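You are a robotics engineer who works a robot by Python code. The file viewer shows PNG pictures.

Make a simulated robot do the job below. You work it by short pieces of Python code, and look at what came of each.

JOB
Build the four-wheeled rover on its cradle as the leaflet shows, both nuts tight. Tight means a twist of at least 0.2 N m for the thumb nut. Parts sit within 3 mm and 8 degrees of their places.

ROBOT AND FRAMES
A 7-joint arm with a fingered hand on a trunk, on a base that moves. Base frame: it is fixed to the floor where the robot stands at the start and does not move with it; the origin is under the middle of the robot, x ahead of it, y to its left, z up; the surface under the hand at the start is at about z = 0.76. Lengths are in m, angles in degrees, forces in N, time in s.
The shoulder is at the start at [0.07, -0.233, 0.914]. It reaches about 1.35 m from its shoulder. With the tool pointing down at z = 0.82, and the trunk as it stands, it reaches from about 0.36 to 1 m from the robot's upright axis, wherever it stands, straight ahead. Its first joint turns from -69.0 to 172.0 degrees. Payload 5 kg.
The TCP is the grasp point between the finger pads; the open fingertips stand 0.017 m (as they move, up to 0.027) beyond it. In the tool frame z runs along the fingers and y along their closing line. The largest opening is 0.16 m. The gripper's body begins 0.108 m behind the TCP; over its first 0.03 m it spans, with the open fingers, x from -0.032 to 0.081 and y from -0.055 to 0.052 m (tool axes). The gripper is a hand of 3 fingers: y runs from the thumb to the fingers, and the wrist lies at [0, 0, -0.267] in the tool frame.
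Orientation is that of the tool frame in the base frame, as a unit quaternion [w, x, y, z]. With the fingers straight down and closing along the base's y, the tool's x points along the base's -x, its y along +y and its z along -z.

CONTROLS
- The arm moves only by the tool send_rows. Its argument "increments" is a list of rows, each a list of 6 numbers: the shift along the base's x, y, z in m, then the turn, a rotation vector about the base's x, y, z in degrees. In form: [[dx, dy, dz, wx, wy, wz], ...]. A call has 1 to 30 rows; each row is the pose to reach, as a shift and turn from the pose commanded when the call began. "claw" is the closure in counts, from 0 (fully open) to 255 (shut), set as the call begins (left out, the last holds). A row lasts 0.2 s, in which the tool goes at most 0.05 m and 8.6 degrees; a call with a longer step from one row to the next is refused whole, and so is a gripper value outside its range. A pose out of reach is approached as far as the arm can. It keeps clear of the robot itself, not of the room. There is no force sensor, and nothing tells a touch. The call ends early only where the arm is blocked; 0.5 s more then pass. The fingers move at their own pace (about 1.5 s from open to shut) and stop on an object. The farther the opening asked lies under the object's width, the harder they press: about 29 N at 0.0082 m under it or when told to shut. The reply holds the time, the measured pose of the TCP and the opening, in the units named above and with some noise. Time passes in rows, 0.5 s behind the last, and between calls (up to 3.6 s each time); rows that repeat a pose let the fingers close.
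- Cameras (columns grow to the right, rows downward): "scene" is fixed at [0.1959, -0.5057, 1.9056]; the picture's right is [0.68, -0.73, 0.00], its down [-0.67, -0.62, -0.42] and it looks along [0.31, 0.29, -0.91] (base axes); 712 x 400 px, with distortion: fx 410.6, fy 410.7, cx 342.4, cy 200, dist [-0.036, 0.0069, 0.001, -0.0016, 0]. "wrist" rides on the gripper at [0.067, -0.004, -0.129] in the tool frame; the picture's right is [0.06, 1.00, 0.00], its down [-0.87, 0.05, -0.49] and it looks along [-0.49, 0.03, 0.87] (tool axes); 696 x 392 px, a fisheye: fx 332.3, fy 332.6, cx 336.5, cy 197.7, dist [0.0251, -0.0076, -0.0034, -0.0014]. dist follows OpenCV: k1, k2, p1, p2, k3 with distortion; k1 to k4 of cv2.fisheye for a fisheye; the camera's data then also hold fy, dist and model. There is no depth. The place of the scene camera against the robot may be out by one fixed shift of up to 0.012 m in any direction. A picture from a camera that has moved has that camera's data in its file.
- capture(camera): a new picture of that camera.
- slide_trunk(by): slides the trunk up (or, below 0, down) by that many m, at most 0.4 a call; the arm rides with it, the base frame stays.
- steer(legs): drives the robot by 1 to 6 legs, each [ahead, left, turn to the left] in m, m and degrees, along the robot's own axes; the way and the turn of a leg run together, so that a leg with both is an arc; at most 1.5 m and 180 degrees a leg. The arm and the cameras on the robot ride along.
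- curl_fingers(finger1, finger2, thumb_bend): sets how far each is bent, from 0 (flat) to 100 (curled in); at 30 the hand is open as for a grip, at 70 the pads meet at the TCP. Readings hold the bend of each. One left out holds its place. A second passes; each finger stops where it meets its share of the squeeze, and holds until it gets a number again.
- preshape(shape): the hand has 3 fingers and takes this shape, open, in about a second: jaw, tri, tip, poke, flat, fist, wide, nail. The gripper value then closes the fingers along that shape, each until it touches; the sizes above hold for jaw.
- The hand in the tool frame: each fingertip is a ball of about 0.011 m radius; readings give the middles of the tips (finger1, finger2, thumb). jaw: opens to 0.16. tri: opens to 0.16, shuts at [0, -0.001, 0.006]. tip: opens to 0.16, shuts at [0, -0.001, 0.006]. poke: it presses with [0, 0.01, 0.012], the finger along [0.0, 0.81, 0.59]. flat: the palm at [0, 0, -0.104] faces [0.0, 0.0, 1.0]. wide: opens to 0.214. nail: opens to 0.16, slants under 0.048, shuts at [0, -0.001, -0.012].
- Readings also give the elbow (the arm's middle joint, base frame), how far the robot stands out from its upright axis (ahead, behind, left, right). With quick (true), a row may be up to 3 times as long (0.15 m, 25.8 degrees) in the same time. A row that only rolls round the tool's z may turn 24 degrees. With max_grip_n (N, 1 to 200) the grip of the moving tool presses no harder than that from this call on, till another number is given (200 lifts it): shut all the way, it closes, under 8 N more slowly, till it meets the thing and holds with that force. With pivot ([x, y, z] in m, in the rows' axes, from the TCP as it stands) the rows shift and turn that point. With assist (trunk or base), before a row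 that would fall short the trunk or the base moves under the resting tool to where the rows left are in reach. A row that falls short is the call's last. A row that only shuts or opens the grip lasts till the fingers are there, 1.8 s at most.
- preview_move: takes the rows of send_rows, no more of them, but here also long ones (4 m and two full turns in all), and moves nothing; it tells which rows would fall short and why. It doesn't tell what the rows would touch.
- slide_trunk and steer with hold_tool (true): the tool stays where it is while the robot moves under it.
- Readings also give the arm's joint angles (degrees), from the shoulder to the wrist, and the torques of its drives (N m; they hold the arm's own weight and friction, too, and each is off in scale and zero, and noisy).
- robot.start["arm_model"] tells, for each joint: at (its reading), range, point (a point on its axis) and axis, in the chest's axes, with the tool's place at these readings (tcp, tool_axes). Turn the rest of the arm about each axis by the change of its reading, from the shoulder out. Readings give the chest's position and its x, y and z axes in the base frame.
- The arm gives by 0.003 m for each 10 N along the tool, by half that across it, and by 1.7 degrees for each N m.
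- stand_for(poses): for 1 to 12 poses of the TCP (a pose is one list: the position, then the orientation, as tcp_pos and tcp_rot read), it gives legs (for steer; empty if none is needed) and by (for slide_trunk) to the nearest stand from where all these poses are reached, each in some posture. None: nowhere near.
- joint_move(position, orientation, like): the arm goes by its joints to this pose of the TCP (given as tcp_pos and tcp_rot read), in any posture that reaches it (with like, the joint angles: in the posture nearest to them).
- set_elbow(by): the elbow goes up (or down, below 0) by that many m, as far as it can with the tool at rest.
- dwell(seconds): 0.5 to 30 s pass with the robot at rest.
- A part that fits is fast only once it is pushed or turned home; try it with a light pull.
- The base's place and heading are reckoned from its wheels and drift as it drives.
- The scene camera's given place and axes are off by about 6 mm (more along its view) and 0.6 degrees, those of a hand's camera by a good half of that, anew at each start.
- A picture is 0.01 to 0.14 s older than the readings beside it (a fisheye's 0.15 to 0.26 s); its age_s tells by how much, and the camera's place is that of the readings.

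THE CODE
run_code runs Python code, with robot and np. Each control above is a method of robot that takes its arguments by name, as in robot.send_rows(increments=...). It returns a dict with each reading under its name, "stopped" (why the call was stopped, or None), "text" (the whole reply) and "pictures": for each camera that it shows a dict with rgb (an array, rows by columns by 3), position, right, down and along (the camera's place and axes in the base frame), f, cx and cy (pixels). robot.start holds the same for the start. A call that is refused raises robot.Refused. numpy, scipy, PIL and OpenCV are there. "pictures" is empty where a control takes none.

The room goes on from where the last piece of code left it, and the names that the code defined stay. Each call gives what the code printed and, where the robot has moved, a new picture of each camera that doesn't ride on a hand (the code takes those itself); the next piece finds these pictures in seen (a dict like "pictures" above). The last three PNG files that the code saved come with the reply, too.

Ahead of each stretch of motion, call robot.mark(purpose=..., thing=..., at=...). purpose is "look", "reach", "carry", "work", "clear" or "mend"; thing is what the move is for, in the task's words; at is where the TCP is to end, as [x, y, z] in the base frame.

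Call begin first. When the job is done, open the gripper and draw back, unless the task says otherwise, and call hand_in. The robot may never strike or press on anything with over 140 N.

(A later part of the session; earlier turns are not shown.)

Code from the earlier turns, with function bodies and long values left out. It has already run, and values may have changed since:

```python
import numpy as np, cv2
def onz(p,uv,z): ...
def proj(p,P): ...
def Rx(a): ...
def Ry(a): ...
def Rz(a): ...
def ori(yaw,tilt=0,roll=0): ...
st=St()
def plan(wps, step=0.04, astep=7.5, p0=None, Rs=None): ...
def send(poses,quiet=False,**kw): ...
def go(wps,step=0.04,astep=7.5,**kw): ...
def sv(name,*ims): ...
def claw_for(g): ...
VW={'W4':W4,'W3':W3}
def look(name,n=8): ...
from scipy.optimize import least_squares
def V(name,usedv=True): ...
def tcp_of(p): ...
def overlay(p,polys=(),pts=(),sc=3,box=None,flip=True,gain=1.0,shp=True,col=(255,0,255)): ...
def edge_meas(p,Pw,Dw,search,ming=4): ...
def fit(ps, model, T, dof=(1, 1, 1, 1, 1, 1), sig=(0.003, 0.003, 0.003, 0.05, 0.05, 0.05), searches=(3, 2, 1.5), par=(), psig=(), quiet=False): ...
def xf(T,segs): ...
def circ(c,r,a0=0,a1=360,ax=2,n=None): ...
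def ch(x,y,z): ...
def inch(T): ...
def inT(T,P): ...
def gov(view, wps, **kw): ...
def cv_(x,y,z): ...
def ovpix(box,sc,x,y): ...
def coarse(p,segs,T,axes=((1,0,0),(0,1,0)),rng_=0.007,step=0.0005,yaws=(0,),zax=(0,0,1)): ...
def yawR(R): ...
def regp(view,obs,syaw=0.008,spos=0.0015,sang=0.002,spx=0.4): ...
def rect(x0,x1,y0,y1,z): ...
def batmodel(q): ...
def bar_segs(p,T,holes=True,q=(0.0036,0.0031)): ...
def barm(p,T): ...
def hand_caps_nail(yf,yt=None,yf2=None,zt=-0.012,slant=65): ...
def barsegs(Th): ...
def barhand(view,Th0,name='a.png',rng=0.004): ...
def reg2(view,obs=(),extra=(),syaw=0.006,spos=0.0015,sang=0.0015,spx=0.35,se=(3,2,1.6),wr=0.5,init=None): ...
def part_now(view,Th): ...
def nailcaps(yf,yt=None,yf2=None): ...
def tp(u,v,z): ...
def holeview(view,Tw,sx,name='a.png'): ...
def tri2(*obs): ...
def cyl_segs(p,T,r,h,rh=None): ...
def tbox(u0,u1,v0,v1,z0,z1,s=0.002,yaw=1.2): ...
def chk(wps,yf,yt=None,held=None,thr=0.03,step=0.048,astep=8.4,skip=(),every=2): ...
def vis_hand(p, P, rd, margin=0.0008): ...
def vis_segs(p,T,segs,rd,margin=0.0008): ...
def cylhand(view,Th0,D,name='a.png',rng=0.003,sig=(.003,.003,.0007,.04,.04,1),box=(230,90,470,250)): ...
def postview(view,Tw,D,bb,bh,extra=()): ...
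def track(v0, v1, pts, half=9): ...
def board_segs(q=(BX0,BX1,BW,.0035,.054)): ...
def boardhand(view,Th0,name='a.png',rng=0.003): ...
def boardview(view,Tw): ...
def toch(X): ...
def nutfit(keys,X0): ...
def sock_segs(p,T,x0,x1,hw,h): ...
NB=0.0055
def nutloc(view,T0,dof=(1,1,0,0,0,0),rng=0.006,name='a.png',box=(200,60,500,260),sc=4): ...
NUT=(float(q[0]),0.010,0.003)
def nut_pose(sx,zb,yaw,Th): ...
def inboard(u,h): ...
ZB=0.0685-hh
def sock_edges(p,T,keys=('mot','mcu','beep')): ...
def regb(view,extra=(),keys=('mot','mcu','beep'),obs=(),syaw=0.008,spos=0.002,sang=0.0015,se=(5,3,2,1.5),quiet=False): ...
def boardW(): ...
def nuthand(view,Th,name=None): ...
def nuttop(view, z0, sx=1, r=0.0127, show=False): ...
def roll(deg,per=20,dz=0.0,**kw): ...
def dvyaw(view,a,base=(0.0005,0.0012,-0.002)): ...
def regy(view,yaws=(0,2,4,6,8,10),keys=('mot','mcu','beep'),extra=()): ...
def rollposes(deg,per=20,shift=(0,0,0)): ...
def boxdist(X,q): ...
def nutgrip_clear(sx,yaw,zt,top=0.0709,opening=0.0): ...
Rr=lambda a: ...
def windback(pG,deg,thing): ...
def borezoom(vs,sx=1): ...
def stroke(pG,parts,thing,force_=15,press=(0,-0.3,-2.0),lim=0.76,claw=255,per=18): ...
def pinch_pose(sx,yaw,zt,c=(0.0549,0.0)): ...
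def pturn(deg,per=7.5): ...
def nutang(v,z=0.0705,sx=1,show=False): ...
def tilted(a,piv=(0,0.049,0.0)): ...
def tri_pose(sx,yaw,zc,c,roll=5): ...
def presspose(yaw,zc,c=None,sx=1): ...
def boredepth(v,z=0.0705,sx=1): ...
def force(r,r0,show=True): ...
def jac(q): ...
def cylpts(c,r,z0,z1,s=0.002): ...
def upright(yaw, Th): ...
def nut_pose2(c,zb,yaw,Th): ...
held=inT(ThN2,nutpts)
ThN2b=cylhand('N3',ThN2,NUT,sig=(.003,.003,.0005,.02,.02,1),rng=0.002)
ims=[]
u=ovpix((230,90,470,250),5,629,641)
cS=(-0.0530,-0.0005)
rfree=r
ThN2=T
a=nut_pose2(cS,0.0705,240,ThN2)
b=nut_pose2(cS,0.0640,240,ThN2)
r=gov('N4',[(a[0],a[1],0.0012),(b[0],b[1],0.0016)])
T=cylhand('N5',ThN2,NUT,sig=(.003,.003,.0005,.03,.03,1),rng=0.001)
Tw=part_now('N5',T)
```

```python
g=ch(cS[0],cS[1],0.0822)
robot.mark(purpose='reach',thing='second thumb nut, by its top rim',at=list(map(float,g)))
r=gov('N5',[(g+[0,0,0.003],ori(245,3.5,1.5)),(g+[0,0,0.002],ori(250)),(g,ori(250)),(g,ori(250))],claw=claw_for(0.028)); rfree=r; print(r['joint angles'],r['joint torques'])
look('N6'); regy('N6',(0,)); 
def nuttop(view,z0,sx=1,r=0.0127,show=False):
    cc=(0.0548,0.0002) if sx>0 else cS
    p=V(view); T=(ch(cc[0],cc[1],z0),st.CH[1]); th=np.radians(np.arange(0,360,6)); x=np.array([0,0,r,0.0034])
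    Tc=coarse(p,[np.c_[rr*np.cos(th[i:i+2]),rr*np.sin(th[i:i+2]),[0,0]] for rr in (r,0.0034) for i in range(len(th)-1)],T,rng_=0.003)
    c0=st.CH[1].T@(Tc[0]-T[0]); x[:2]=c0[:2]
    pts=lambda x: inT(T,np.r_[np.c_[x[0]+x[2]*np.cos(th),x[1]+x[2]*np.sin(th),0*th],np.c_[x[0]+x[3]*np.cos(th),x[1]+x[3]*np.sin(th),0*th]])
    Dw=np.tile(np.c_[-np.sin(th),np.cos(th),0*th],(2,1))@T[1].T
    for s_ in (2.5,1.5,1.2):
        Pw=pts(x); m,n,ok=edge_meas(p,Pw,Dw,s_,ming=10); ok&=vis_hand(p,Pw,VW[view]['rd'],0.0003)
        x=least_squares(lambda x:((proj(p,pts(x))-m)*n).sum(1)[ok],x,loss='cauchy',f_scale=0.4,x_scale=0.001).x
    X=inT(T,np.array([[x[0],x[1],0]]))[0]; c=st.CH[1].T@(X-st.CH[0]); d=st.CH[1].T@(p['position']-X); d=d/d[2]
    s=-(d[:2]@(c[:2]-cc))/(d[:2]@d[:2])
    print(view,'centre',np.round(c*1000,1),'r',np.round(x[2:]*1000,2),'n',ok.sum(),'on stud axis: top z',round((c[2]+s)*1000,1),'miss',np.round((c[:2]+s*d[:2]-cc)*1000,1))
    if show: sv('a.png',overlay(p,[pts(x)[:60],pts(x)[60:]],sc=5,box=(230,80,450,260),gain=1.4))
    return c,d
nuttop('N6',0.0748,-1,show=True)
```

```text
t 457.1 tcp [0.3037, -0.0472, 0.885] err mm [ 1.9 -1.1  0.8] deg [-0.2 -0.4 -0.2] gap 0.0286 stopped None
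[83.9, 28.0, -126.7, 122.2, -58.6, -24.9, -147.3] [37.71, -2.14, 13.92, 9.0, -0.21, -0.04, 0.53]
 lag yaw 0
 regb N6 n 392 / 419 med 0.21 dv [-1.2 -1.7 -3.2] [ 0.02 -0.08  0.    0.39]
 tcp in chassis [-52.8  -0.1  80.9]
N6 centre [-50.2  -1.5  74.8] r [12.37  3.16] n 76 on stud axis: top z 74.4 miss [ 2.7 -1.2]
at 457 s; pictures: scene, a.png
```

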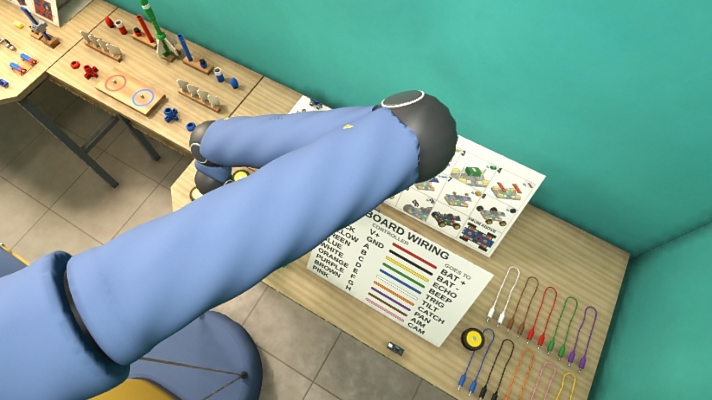

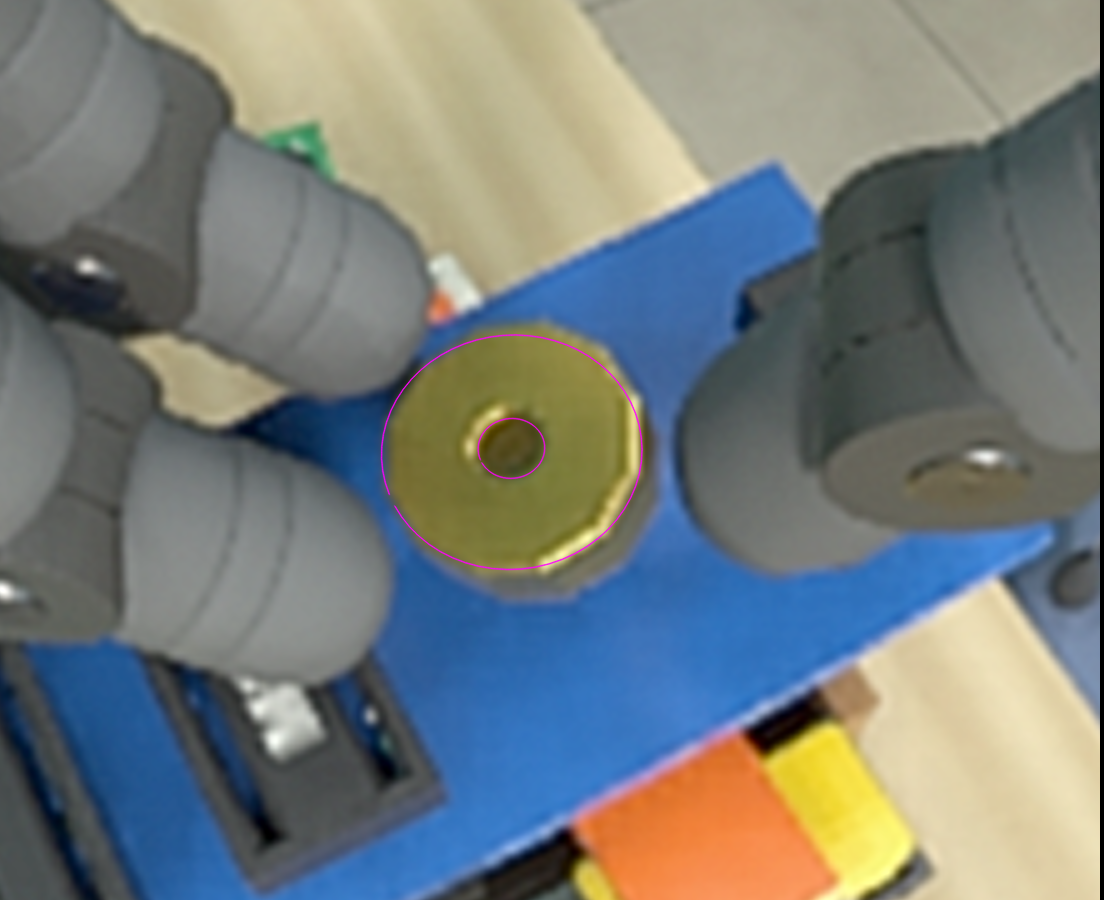

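```python
p=V('N6'); 
for z0 in(0.065,0.069):
    T0=(ch(-0.0515,-0.001,z0),st.CH[1]@Ry(8)@Rx(4))
    sg=lambda T:vis_segs(p,T,cyl_segs(p,T,0.0126,0.010,0.0034),VW['N6']['rd'],0.0005)
    Tc=coarse(p,sg(T0),T0,rng_=0.003); T=fit(p,sg(Tc),Tc,dof=(1,1,1,1,1,0),sig=(.003,.003,.004,.15,.15,1)); T=fit(p,sg(T),T,dof=(1,1,1,1,1,0),sig=(.003,.003,.004,.15,.15,1))
    print(inch(T),'boss',np.round(st.CH[1].T@(T[0]-T[1][:,2]*NB-st.CH[0])*1000,1),'axis',np.round(st.CH[1].T@T[1][:,2],3))
sv('a.png',overlay(p,xf(T,sg(T)),sc=9,box=(290,115,400,215),gain=1.4))
```

```text
view 0 n 80 / 88 med|e| 0.25 per edge [-0.1, 0.1, 0.7, 0.3, 0.4]
 sd [ 0.13  0.23  0.44 11.52 14.75] par []
 view 0 n 84 / 88 med|e| 0.23 per edge [-0.1, 0.1, -0.0, -0.2, 0.4]
 sd [ 0.12  0.22  0.42 11.37 14.14] par []
(array([-52.7,  -1.5,  65.4]), array([-0.44, 14.12, -0.82])) boss [-54.   -1.5  60.1] axis [0.244 0.004 0.97 ]
 view 0 n 80 / 88 med|e| 0.25 per edge [-0.0, 0.1, 0.6, 0.4, 0.4]
 sd [ 0.13  0.23  0.44 11.5  14.67] par []
 view 0 n 84 / 88 med|e| 0.23 per edge [-0.1, 0.1, 0.0, -0.2, 0.4]
 sd [ 0.12  0.22  0.42 11.37 14.14] par []
(array([-52.7,  -1.5,  65.4]), array([-0.44, 14.12, -0.82])) boss [-54.   -1.5  60.1] axis [0.244 0.004 0.97 ]
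at 457 s; pictures: a.png
```

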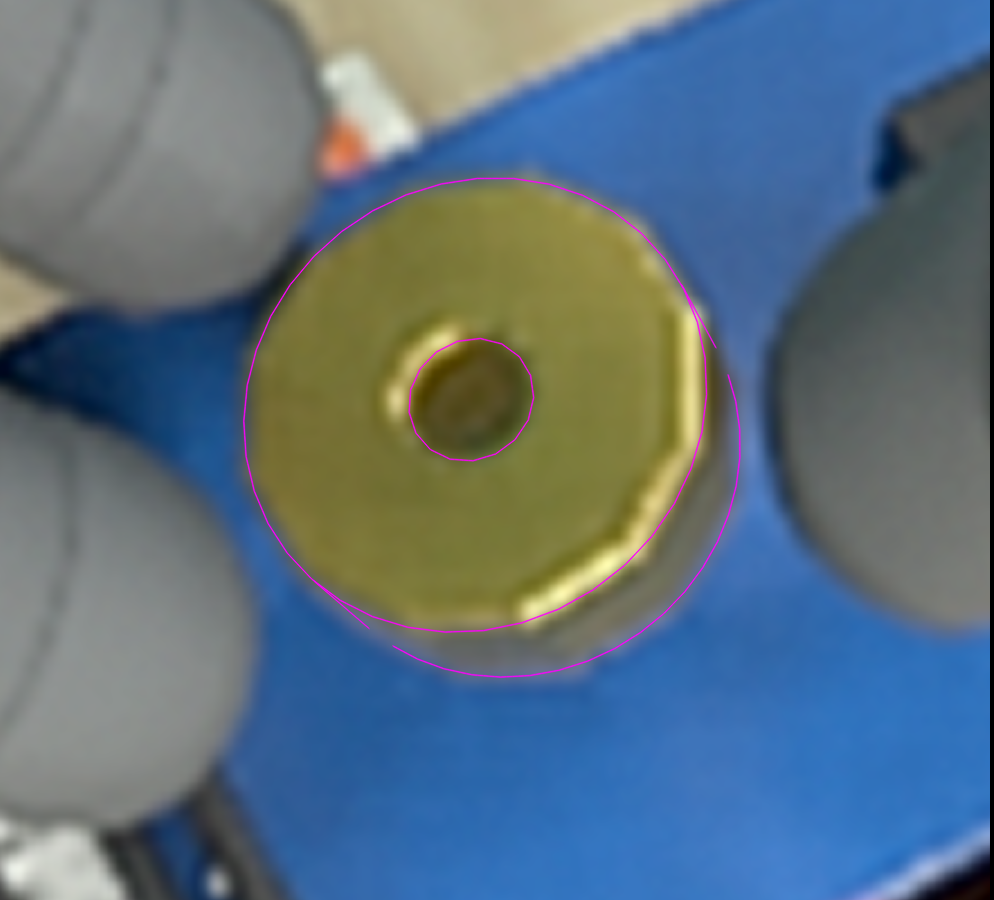

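```python
ThP=np.array([0.0,0.0026,0.0])
Rg=ori(250); g=ch(cS[0]+0.0004,cS[1],0.0865)-Rg@ThP
robot.mark(purpose='work',thing='level the second thumb nut on its stud',at=list(map(float,g)))
t,_=tcp_of(V('N6')); eN=t-VW['N6']['cmd_p']-[0,0,-0.0008]
go([(g-eN+[0,0,0.0105],Rg,0.008)])
r=send([(st.p.copy(),Rg)]+plan([(g-eN,Rg)],0.002),claw=250,max_grip_n=10); force(r,rfree); print(r['fingertips'],r['joint torques'])
look('N7'); regy('N7',(0,)); nuttop('N7',0.075,-1)
sv('a.png',overlay(V('N7'),[],[ch(cS[0],cS[1],0.075)],sc=8,box=(280,105,410,225),gain=1.4))
```

```text
t 457.9 tcp [0.2988, -0.0465, 0.8997] err mm [-0.8 -1.   0.3] deg [ 0.2 -0.1 -0.3] gap 0.0286 stopped None
t 460.8 tcp [0.3012, -0.0471, 0.8933] err mm [ 1.6 -1.6  4.4] deg [ 0.1 -0.5 -0.4] gap 0.0049 stopped None
  F(chassis axes) [  0.7   1.7 -11.6] resid [ 0.41 -0.19 -0.06 -0.17  0.    0.05  0.09]
[[0.0146, 0.0103, 0.0055], [-0.0153, 0.0109, 0.0046], [-0.0004, -0.0134, 0.004]] [33.82, -2.88, 11.47, 6.55, 0.36, -0.15, 0.62]
 lag yaw 0
 regb N7 n 386 / 416 med 0.22 dv [-1.  -0.7 -1.8] [ 0.02 -0.07  0.    0.24]
 tcp in chassis [-54.3   0.9  90.8]
N7 centre [-53.6  -0.1  75. ] r [12.76  3.13] n 52 on stud axis: top z 74.8 miss [-0.6  0.3]
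at 461 s; pictures: scene, a.png
```

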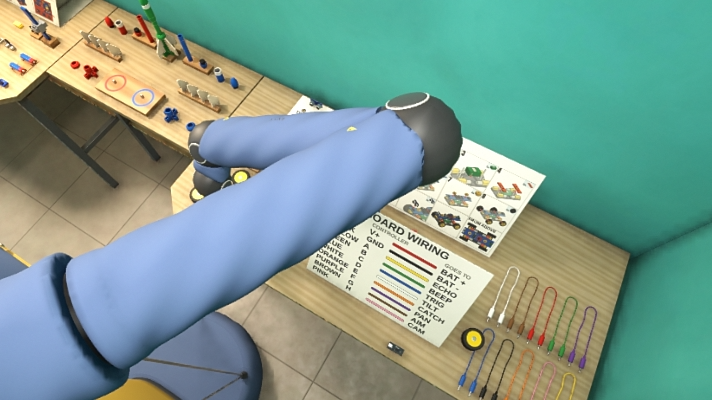

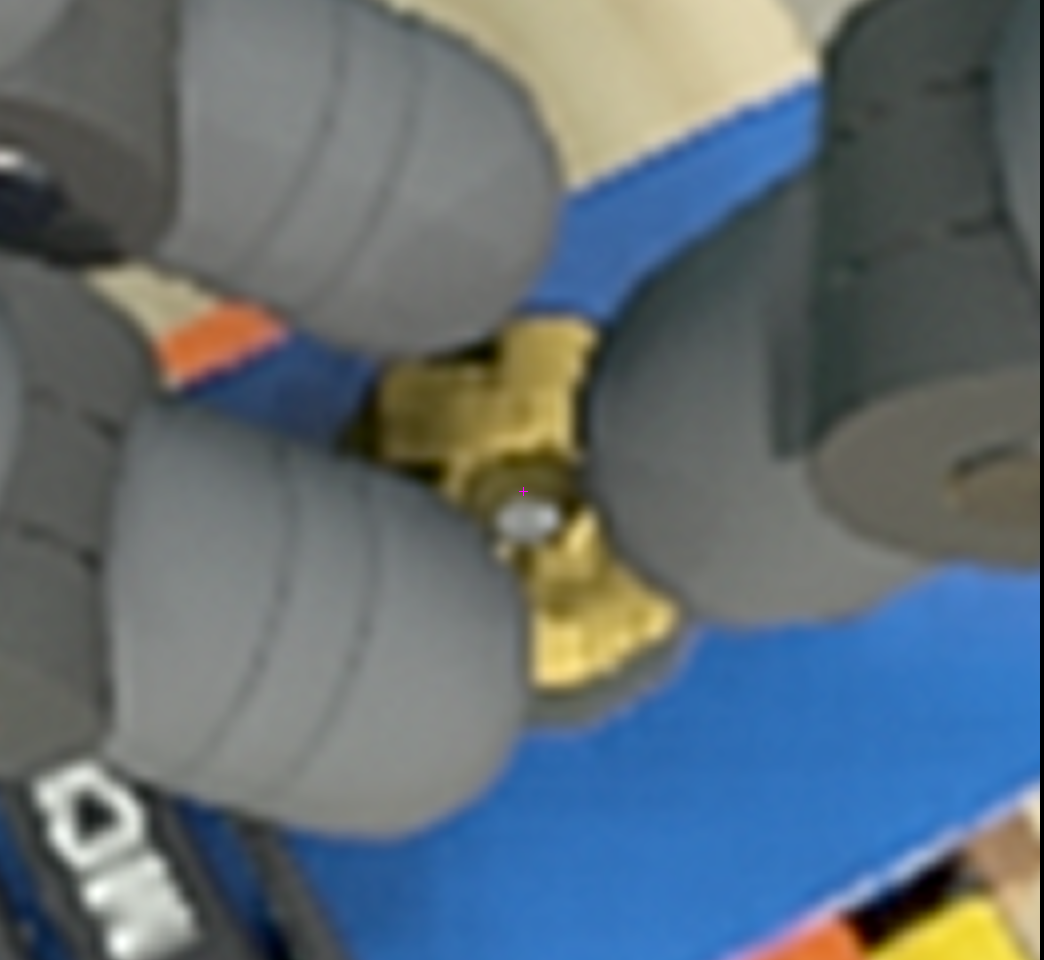

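```python
robot.mark(purpose='work',thing='screw the second thumb nut onto the front stud',at=list(map(float,st.p)))
ThP=np.array([0.0,0.0020,0.0])
def pposes(deg,per):
    c=st.p+st.R@ThP; n=int(np.ceil(abs(deg)/per)); return [(c+Rz(deg*i/n)@(st.p-c),Rz(deg*i/n)@st.R) for i in range(1,n+1)]
try:
    r=send(pposes(-120,12)); st.fastpivot=True
except robot.Refused as ex:
    print('refused',ex); st.fastpivot=False; r=send(pposes(-120,8.4))
force(r,rfree); print(r['fingertips'],r['joint torques'],r['joint angles'])
look('N8'); regy('N8'); nuttop('N8',0.0745,-1)
sv('a.png',np.hstack([overlay(V(v),[],[ch(cS[0],cS[1],0.075)],sc=6,box=(280,105,410,225),gain=1.4) for v in('N7','N8')]))
```

```text
t 463.2 tcp [0.3059, -0.0477, 0.8952] err mm [ 2.9 -2.8  6.3] deg [-0.4  0.3  0. ] gap 0.0033 stopped None
  F(chassis axes) [ -2.2   0.8 -12.8] resid [-1.84  1.03  0.78  0.23 -0.   -0.06 -0.05]
[[0.015, 0.0124, 0.0061], [-0.0153, 0.011, 0.0061], [-0.0004, -0.0134, 0.004]] [29.12, -1.49, 10.16, 8.08, 0.06, 0.49, 0.48] [77.3, 32.5, -116.1, 122.2, -67.2, -26.1, -30.1]
 lag yaw 6
 regb N8 n 331 / 374 med 0.2 dv [-0.1  1.5  0.1] [ 0.03 -0.05  0.01  1.16]
 tcp in chassis [-49.2   0.8  92.9]
N8 centre [-53.   -0.7  74.5] r [12.57  3.37] n 71 on stud axis: top z 74.2 miss [-0.1 -0.1]
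at 463 s; pictures: scene, a.png
```

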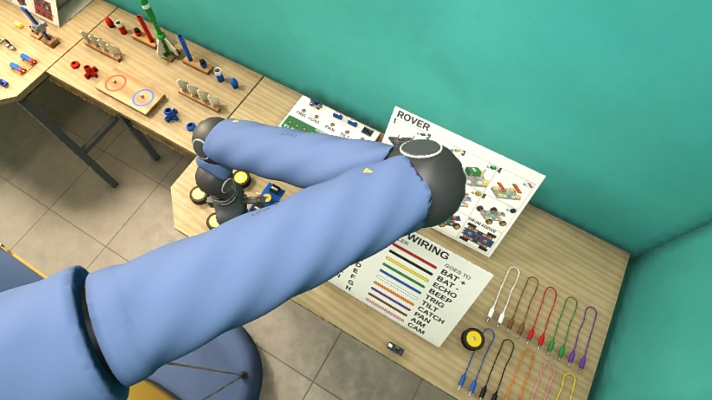

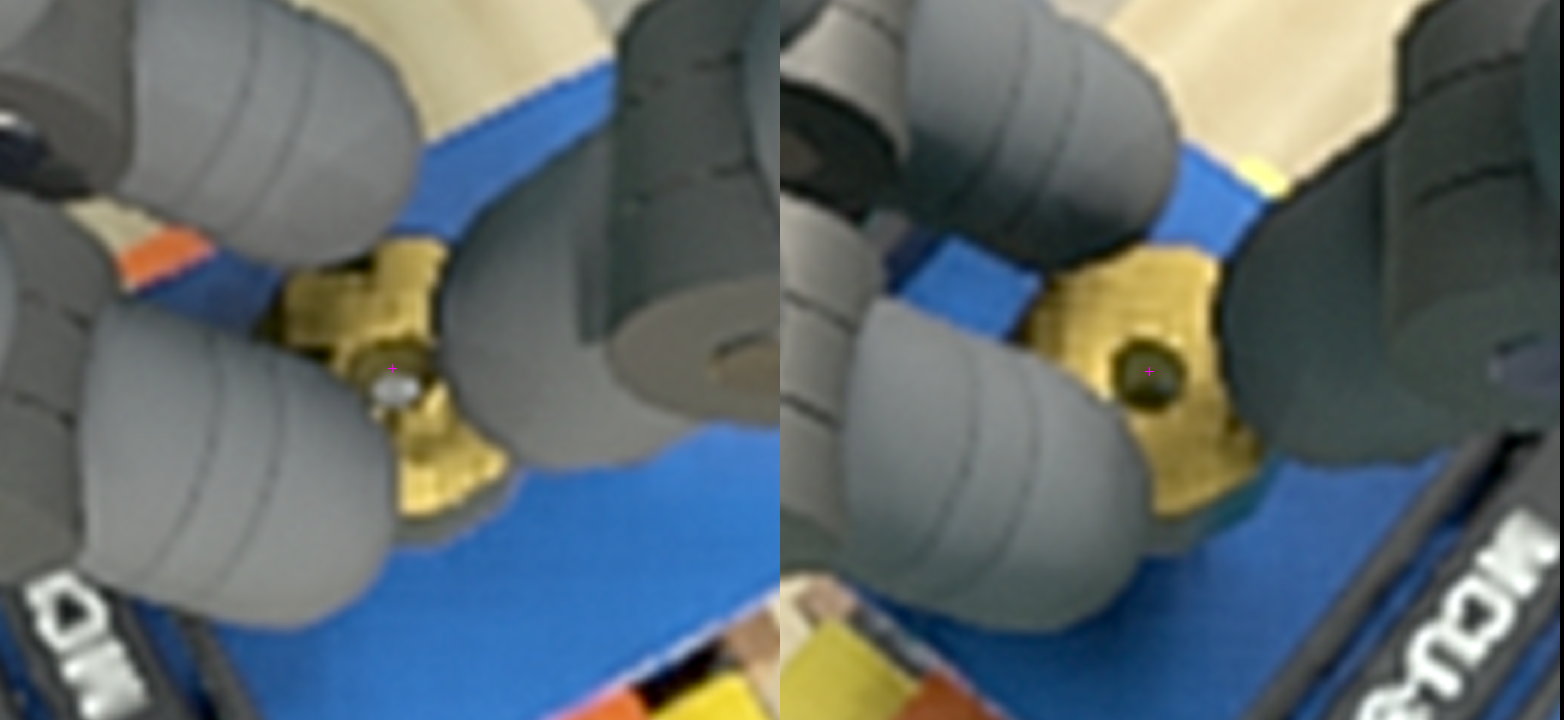

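```python
r=send(pposes(-198,18)); force(r,rfree); print(r['fingertips'],r['joint torques'],r['joint angles'])
look('N9'); regy('N9'); 
def back_and_turn(deg,down,parts,per=20,lift=0.011,view=None,lim=9):
    c=st.p+st.R@ThP; R1=st.R.copy(); pose=lambda a,dz:(c+Rz(a)@(st.p-c)+[0,0,dz],Rz(a)@R1)
    n=int(np.ceil(deg/23))
    P_=[pose(0,lift*0.6),pose(0,lift)]+[pose(deg*i/n,lift) for i in range(1,n+1)]+[pose(deg,lift*0.5)]
    low=[pose(deg,lift*0.15-down*0.5),pose(deg,-down)]
    robot.mark(purpose='reach',thing='second thumb nut, next stroke',at=list(map(float,low[-1][0])))
    r=send(P_,quiet=True); rf=r
    if view: look(view)
    robot.mark(purpose='work',thing='screw down the second thumb nut',at=list(map(float,low[-1][0])))
    done=0
    for i,d in enumerate(parts):
        m=int(np.ceil(d/per)); P_=(low if i==0 else [])+[(c+Rz(deg-done-d*k/m)@(pose0[0]-c)+[0,0,-down],Rz(deg-done-d*k/m)@R1) for k in range(1,m+1)]; done+=d
        r=send(P_); print('   J7',r['joint angles'][6],'torque',r['joint torques'][6],r['fingertips'])
        if r['stopped'] or r['joint torques'][6]>lim: return r,True
    return r,False
_bt=back_and_turn
def back_and_turn(*a,**k):
    global pose0; pose0=(st.p.copy(),st.R.copy()); return _bt(*a,**k)
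boredepth('N9',0.074,-1); sv('a.png',overlay(V('N9'),[],[],sc=6,box=(280,105,410,225),gain=1.4))
```

```text
t 465.8 tcp [0.3017, -0.0476, 0.8929] err mm [ 2.1 -0.6  4. ] deg [ 0.2 -0.3 -0.4] gap 0.0044 stopped None
  F(chassis axes) [ 2.2 -0.8 -9.7] resid [-2.46  2.85  0.99  0.45  0.12 -0.06 -0.03]
[[0.0156, 0.0216, 0.0097], [-0.0149, 0.0122, 0.0057], [-0.0004, -0.0134, 0.004]] [32.69, 1.8, 12.32, 6.27, -0.3, -0.68, 0.5] [71.2, 34.8, -108.3, 122.7, -73.2, -29.1, 167.4]
 lag yaw 0
 regb N9 n 199 / 210 med 0.2 dv [ 0.3  0.8 -1.3] [0.01 0.   0.02 3.9 ]
 tcp in chassis [-55.1  -0.8  90.5]
N9 bore r 6.49 stud r 3.78 offset px [-0.26 -3.25] depth from bore 4.02 from rim 4.16
at 466 s; pictures: scene, a.png
```

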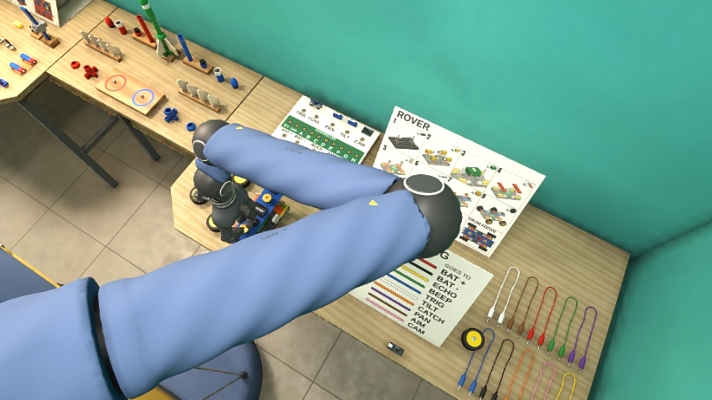

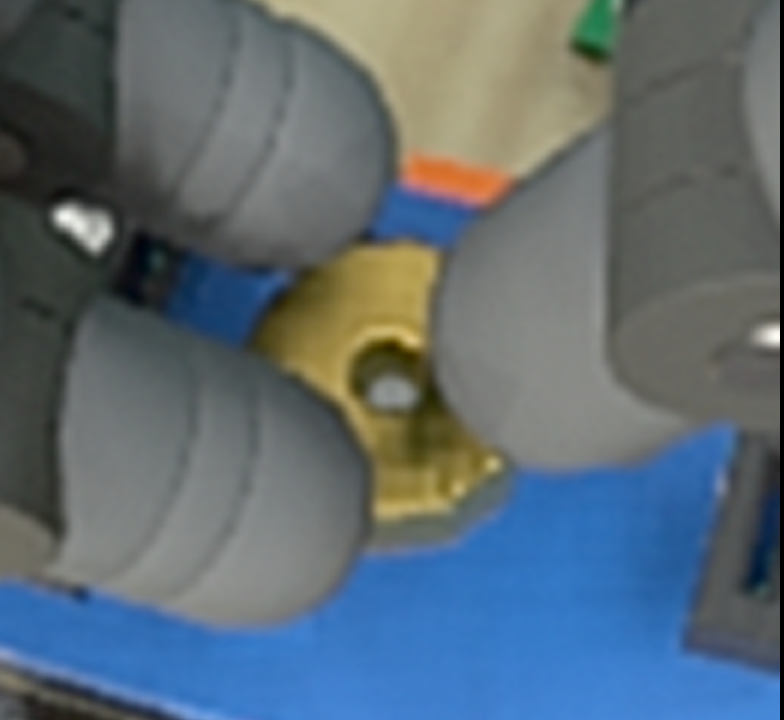

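```python
def back_and_turn(deg,down,parts,per=20,lift=0.012,lim=9,view=None,**kw):
    p0=st.p.copy(); R1=st.R.copy(); c=p0+R1@ThP; pose=lambda a,dz:(c+Rz(a)@(p0-c)+[0,0,dz],Rz(a)@R1)
    n=int(np.ceil(deg/23))
    P_=[pose(0,lift*0.6),pose(0,lift)]+[pose(deg*i/n,lift) for i in range(1,n+1)]+[pose(deg,lift*0.65)]
    low=[pose(deg,lift*0.3-down*0.5),pose(deg,-down)]
    robot.mark(purpose='reach',thing='second thumb nut, next stroke',at=list(map(float,low[-1][0])))
    r=send(P_,quiet=True,**kw); st.rf=r
    if r['stopped']: return r,True
    if view: look(view)
    robot.mark(purpose='work',thing='screw down the second thumb nut',at=list(map(float,low[-1][0])))
    done=0
    for i,d in enumerate(parts):
        m=int(np.ceil(d/per)); P_=(low if i==0 else [])+[pose(deg-done-d*k/m,-down) for k in range(1,m+1)]; done+=d
        r=send(P_); print('   J7',r['joint angles'][6],'torque',r['joint torques'][6],r['fingertips'])
        if r['stopped'] or r['joint torques'][6]>lim: return r,True
    return r,False
r,_=back_and_turn(328,0.0007,(327,),lift=0.013,view='N10',max_grip_n=20); print(st.rf['joint angles'],st.rf['fingertips'],st.rf['joint torques'])
look('N11'); regy('N10',(0,-2)); regy('N11'); boredepth('N10',0.074,-1); boredepth('N11',0.073,-1)
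sv('a.png',np.hstack([overlay(V(v),[],[],sc=6,box=(280,105,410,225),gain=1.4) for v in('N10','N11')]))
```

```text
t 474.4 tcp [0.3014, -0.0464, 0.8933] err mm [1.8 0.6 5.1] deg [ 0.3 -0.6 -0.4] gap 0.0038 stopped None
   J7 166.2 torque 0.58 [[0.0146, 0.0131, 0.0067], [-0.0149, 0.0122, 0.0057], [-0.0004, -0.0134, 0.004]]
[88.0, 26.1, -131.3, 123.8, -54.2, -24.1, -156.1] [[0.0146, 0.0131, 0.0067], [-0.0149, 0.0122, 0.0057], [-0.0004, -0.0134, 0.004]] [40.83, -2.67, 15.36, 8.17, -0.37, -0.6, 0.57]
 lag yaw -2
 regb N10 n 388 / 419 med 0.23 dv [-0.3  1.4 -1.8] [ 0.02 -0.05  0.02  2.66]
 tcp in chassis [-54.5  -0.4  94.5]
 lag yaw 2
 regb N11 n 192 / 201 med 0.23 dv [-0.2  1.  -3. ] [0.   0.01 0.02 3.74]
 tcp in chassis [-53.6  -0.4  89.5]
N10 bore r 6.78 stud r 4.29 offset px [-0.2  -3.15] depth from bore 4.09 from rim 4.68
N11 bore r 6.77 stud r 5.43 offset px [-3.18 -1.14] depth from bore 1.69 from rim 1.91
at 474 s; pictures: scene, a.png
```

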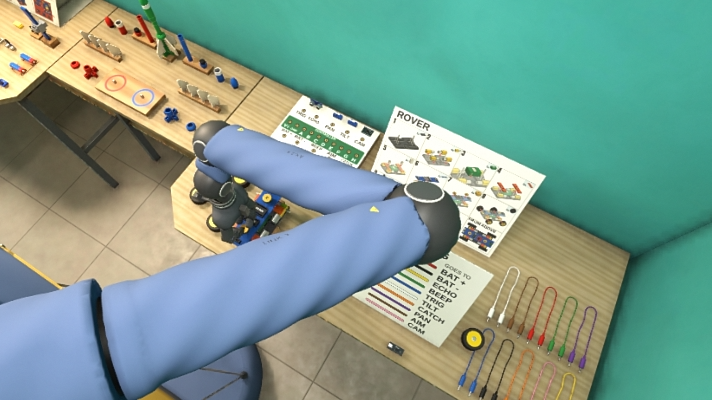

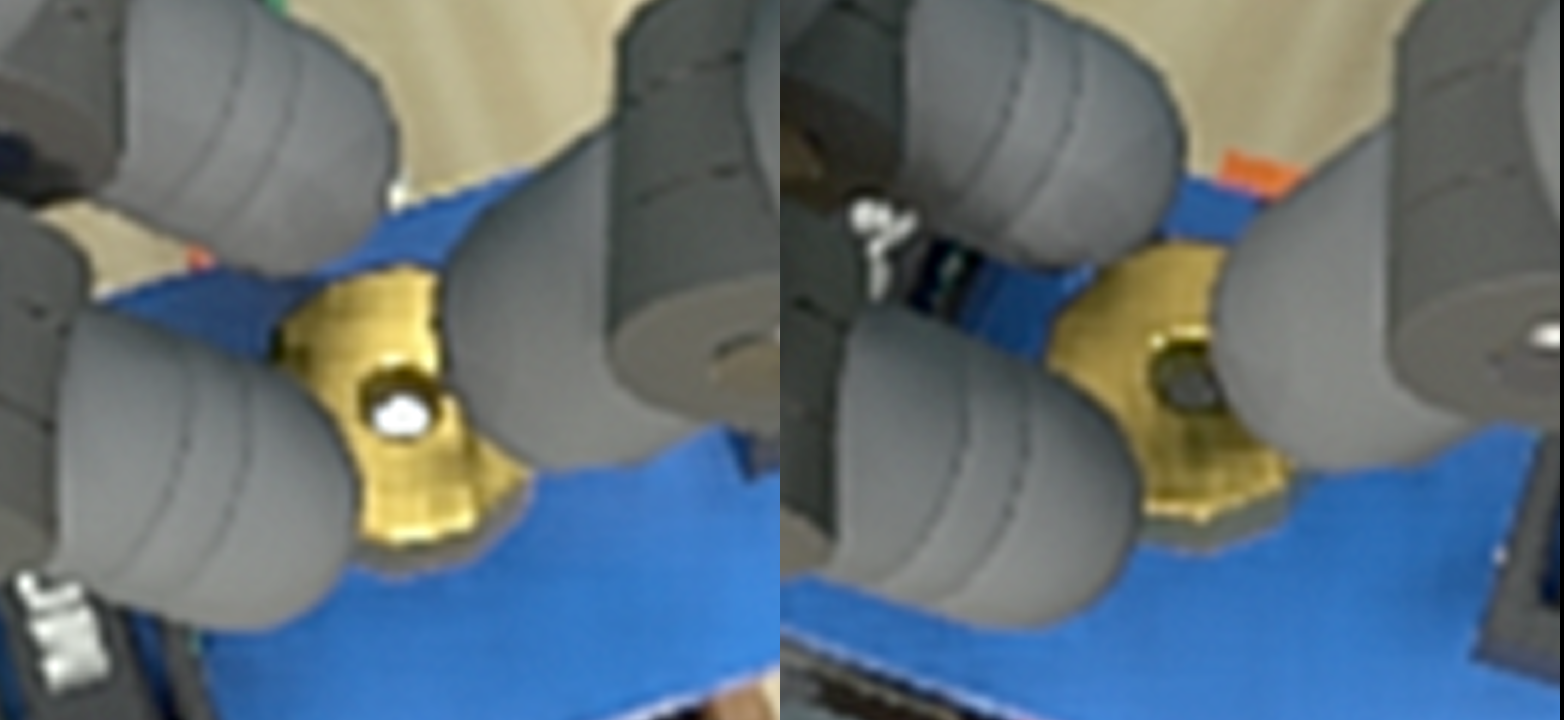

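```python
for v in('N7','N8','N9','N10','N11'):
    t,Rv=tcp_of(V(v)); print(v,'nut in tool',np.round(Rv.T@(ch(*cS,0.074)-t)*1000,1))
ThP=np.array([0.0,0.0020,0.0])
st.p=st.p+cv_(-1.0,0,0)   # lean the stroke 1 mm toward the thumb side at its end (applied with the next rows)
st.p=st.p-cv_(-1.0,0,0)
r,_=back_and_turn(327,0.0008,(327,),lift=0.013,view='N12'); 
look('N13'); regy('N12',(0,-2)); regy('N13'); boredepth('N12',0.073,-1); boredepth('N13',0.072,-1)
sv('a.png',np.hstack([overlay(V(v),[],[],sc=6,box=(280,105,410,225),gain=1.4) for v in('N12','N13')]))
```

```text
N7 nut in tool [-0.6  1.7 16.8]
N8 nut in tool [-1.2  3.8 18.9]
N9 nut in tool [-0.2  2.  16.5]
N10 nut in tool [ 0.4  1.4 20.5]
N11 nut in tool [-0.3  0.4 15.5]
t 483.4 tcp [0.3006, -0.0469, 0.8921] err mm [1.  0.1 4.7] deg [ 0.3 -0.6 -0.3] gap 0.0036 stopped None
   J7 166.7 torque 0.6 [[0.0152, 0.0118, 0.0074], [-0.0156, 0.0118, 0.0059], [-0.0004, -0.0134, 0.004]]
 lag yaw -2
 regb N12 n 384 / 418 med 0.23 dv [ 0.5  1.2 -3. ] [ 0.02 -0.06  0.02  2.67]
 tcp in chassis [-54.9   0.6  92.8]
 lag yaw 0
 regb N13 n 210 / 223 med 0.21 dv [ 1.3  0.2 -2.8] [ 0.01 -0.    0.01  1.37]
 tcp in chassis [-54.1   0.6  88.8]
N12 bore r 6.53 stud r 4.4 offset px [-1.44  0.55] depth from bore -0.57 from rim 2.3
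N13 bore r 6.3 stud r 3.87 offset px [-0.79 -1.72] depth from bore 2.18 from rim 2.44
at 483 s; pictures: scene, a.png
```

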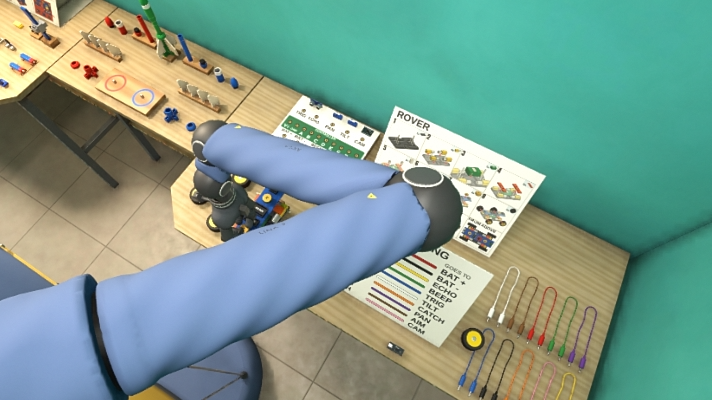

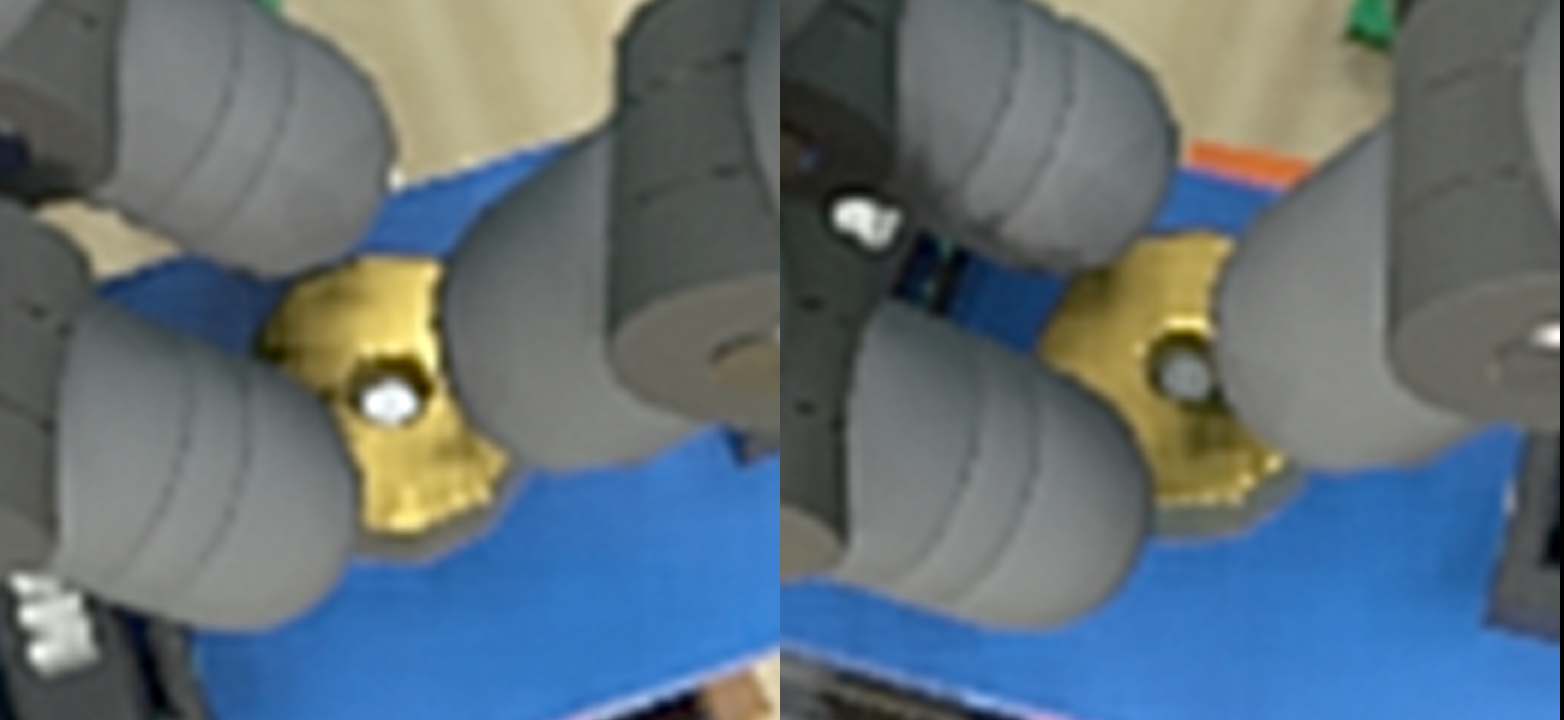

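```python
r,hit=back_and_turn(327,0.0032,(165,162),lift=0.013,view='N14',lim=0.80); force(r,st.rf)
look('N15'); regy('N14',(0,-2)); regy('N15'); boredepth('N14',0.072,-1); boredepth('N15',0.071,-1)
for v in('N14','N15'):
    t,Rv=tcp_of(V(v)); print(v,'nut in tool',np.round(Rv.T@(ch(*cS,0.071)-t)*1000,1))
sv('a.png',np.hstack([overlay(V(v),[],[],sc=6,box=(280,105,410,225),gain=1.4) for v in('N14','N15')]))
```

```text
t 490.1 tcp [0.3049, -0.0486, 0.8887] err mm [ 1.4 -2.6  4.5] deg [-0.3  0.4  0. ] gap 0.0046 stopped None
   J7 4.5 torque 0.61 [[0.0148, 0.0069, 0.0039], [-0.014, 0.0082, 0.0041], [-0.0002, -0.0098, 0.002]]
t 492.4 tcp [0.302, -0.0487, 0.8883] err mm [ 2.4 -1.7  4.1] deg [ 0.1 -0.3  0. ] gap 0.0054 stopped None
   J7 165.7 torque 0.5 [[0.015, 0.0064, 0.0028], [-0.0155, 0.008, 0.0026], [-0.0006, -0.011, 0.0031]]
  F(chassis axes) [-1.2  1.9 -8.8] resid [-4.55  4.62  1.43  1.18  0.19 -0.22 -0.09]
 lag yaw -2
 regb N14 n 374 / 415 med 0.23 dv [-1.3  3.1  1.5] [ 0.02 -0.06  0.01  2.34]
 tcp in chassis [-54.6   1.4  95.7]
 lag yaw 0
 regb N15 n 227 / 238 med 0.22 dv [ 0.8  2.1 -1.8] [0.01 0.   0.02 3.54]
 tcp in chassis [-53.5  -1.6  84.8]
N14 bore r 8.71 stud r 3.73 offset px [ 4.78 -2.39] depth from bore 2.71 from rim 3.42
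N15 bore r 45.3 stud r 4.48 offset px [-17.06  39.24] depth from bore -45.93 from rim -5.59
N14 nut in tool [-1.2  2.1 24.7]
N15 nut in tool [ 0.9  0.7 13.8]
at 492 s; pictures: scene, a.png
```

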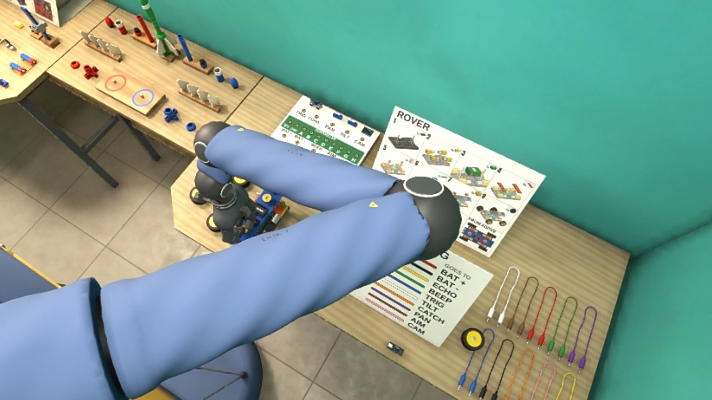

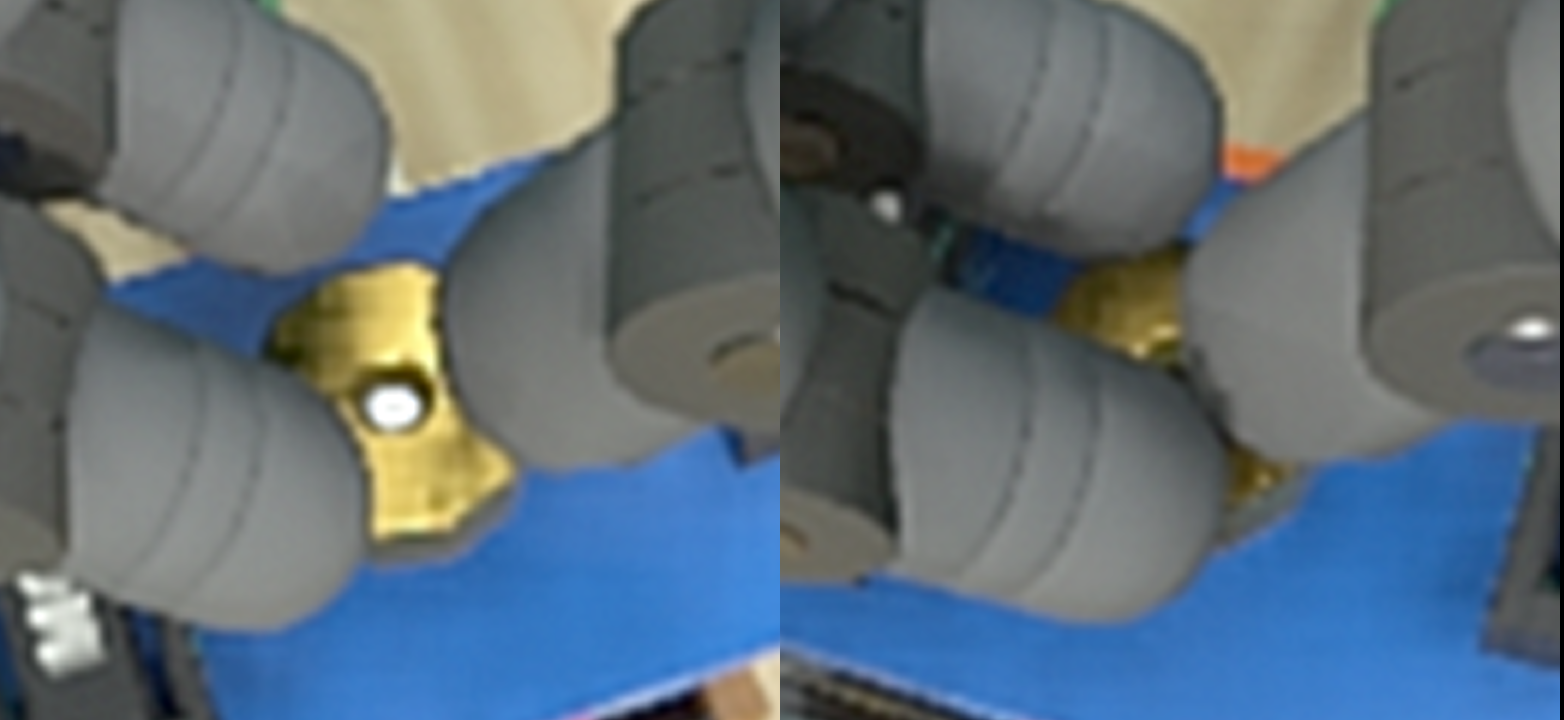

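```python
r,hit=back_and_turn(325,0.0050,(65,65,65,65,65),per=13,lift=0.015,view='N16',lim=0.90,max_grip_n=200); force(r,st.rf); print(st.rf['fingertips'])
look('N17'); regy('N16',(0,-2)); regy('N17'); boredepth('N16',0.071,-1)
for v in('N16','N17'):
    t,Rv=tcp_of(V(v)); print(v,'nut in tool',np.round(Rv.T@(ch(*cS,0.071)-t)*1000,1))
sv('a.png',np.hstack([overlay(V(v),[],[],sc=6,box=(280,105,410,225),gain=1.4) for v in('N16','N17')]))
```

```text
t 498.5 tcp [0.3024, -0.0466, 0.8896] err mm [ 1.4 -2.3 10.4] deg [-0.9  0.1 -0.1] gap 0.0021 stopped None
   J7 -91.0 torque 0.68 [[0.0146, 0.0106, 0.0061], [-0.0154, 0.0115, 0.0058], [-0.0003, -0.0132, 0.0052]]
t 500.0 tcp [0.3044, -0.0481, 0.8909] err mm [ 1.3 -3.1 11.7] deg [-0.4  0.5 -0.2] gap 0.0026 stopped None
   J7 -28.0 torque 0.58 [[0.015, 0.0121, 0.0057], [-0.015, 0.0108, 0.0055], [-0.0003, -0.0132, 0.0052]]
t 501.4 tcp [0.3033, -0.0495, 0.8897] err mm [ 0.  -2.4 10.5] deg [-0.   0.7  0.1] gap 0.0012 stopped None
   J7 35.1 torque 0.67 [[0.0157, 0.011, 0.0065], [-0.0154, 0.0105, 0.0061], [-0.0003, -0.0132, 0.0052]]
t 502.9 tcp [0.3007, -0.0471, 0.888] err mm [-0.7  1.1  8.8] deg [ 0.6 -0.2  0.2] gap 0.0041 stopped None
   J7 99.8 torque 0.72 [[0.0144, 0.0144, 0.0073], [-0.0149, 0.024, 0.0106], [-0.0007, -0.0129, 0.0037]]
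t 504.4 tcp [0.2999, -0.05, 0.8874] err mm [ 0.3 -3.   8.2] deg [-0.4 -0.   0.4] gap 0.0033 stopped None
   J7 165.3 torque 0.46 [[0.0144, 0.0144, 0.0073], [-0.0149, 0.0125, 0.006], [0.0005, -0.0112, 0.0041]]
  F(chassis axes) [ -3.3   8.5 -22.8] resid [-3.65  5.94  1.53  0.84  0.3  -0.07 -0.12]
[[0.0144, 0.0119, 0.0058], [-0.0154, 0.0115, 0.0058], [0.0009, -0.0143, 0.0037]]
 lag yaw -2
 regb N16 n 389 / 424 med 0.23 dv [0.1 1.9 1.3] [ 0.02 -0.08  0.02  2.83]
 tcp in chassis [-55.3   1.2  93.1]
 lag yaw 0
 regb N17 n 215 / 225 med 0.24 dv [ 0.3  1.7 -2.4] [0.01 0.01 0.03 4.37]
 tcp in chassis [-53.3  -3.   83.9]
N16 bore r 6.33 stud r 4.06 offset px [ 0.27 -1.26] depth from bore 1.6 from rim 2.33
N16 nut in tool [-0.7  2.8 22.1]
N17 nut in tool [ 2.4  0.9 12.9]
at 504 s; pictures: scene, a.png
```

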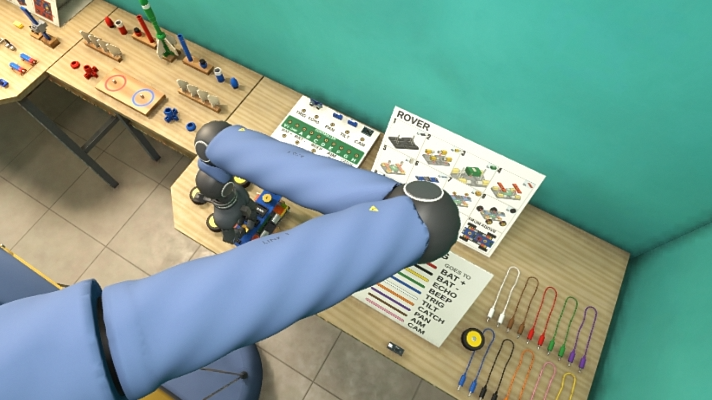

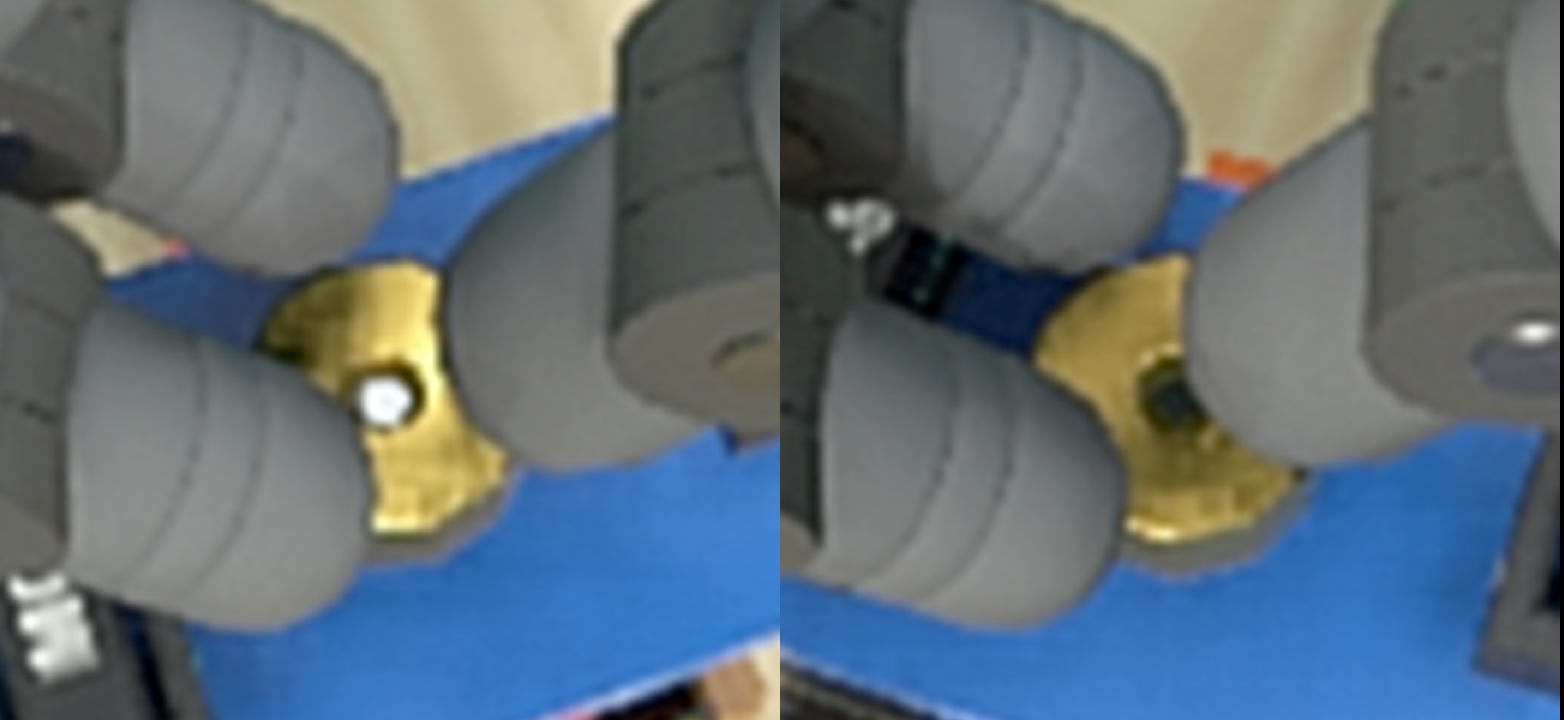

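```python
ThP=np.array([0.0,0.0015,0.0055])
t,_=tcp_of(V('N16')); 
for v in('N6','N10','N12','N14','N16'): print(v,np.round(st.CH[1].T@(tcp_of(V(v))[0]-VW[v]['cmd_p'])*1000,1))
e=st.CH[1]@np.array([0.0005,0.0005,-0.0018])
g,Rg=tri_pose(-1,182,0.0715,cS,roll=0); g=g-e
robot.mark(purpose='reach',thing='second thumb nut, squeezing rim grip',at=list(map(float,g)))
go([(st.p+[0,0,0.009],None,0.009),(st.p+[0,0,0.017],None,0.009)])
y0=yawR(st.R); up=g+[0,0,0.012]; print(y0)
n=int(np.ceil((182-y0-6)/23))
P_=[(up,ori(y0+6))]+[(up,ori(y0+6+(182-y0-6)*i/n)) for i in range(1,n+1)]+[(up,Rg),(g+[0,0,0.006],Rg),(g+[0,0,0.002],Rg),(g,Rg),(g,Rg)]
r=send(P_,claw=claw_for(0.034)); rfree=r; print(r['joint torques'],r['joint angles'])
look('N18'); regy('N18',(0,)); t,Rv=tcp_of(V('N18')); c,_=nuttop('N18',0.0705,-1); print('nut in tool',np.round(Rv.T@(ch(*c)-t)*1000,1)); boredepth('N18',0.0705,-1)
sv('a.png',nutang('N18',sx=-1))
```

```text
N6 [-0.1 -1.7 -2.6]
N10 [ 0.3 -2.7 -2.2]
N12 [-0.1 -1.6 -3.2]
N14 [ 0.3 -0.8  0.5]
N16 [-0.5 -1.1 -0.2]
t 505.3 tcp [0.2992, -0.049, 0.8958] err mm [-0.4 -2.  -0.4] deg [ 0.  -0.2  0. ] gap 0.0033 stopped None
-66.99999999999999
t 509.2 tcp [0.3012, -0.0477, 0.8787] err mm [-0.3 -0.5 -0.8] deg [-0.3  0.1 -0.2] gap 0.0334 stopped None
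[39.87, -1.21, 15.34, 8.83, -0.22, -0.52, 0.59] [82.1, 29.2, -125.0, 121.8, -59.3, -25.6, -81.0]
 lag yaw 0
 regb N18 n 221 / 251 med 0.2 dv [ 0.3  0.7 -1.7] [0.01 0.   0.   0.79]
 tcp in chassis [-53.9   0.2  76.5]
N18 centre [-52.8  -0.2  70.5] r [12.68  3.24] n 115 on stud axis: top z 70.1 miss [0.  0.3]
nut in tool [1.2 0.2 6. ]
N18 bore r 6.77 stud r 4.6 offset px [ 0.1  -1.65] depth from bore 1.82 from rim 1.73
N18 flat angle 3.3 apothem 12.53 n 143 cost [3.   3.   3.08]
at 509 s; pictures: scene, a.png
```

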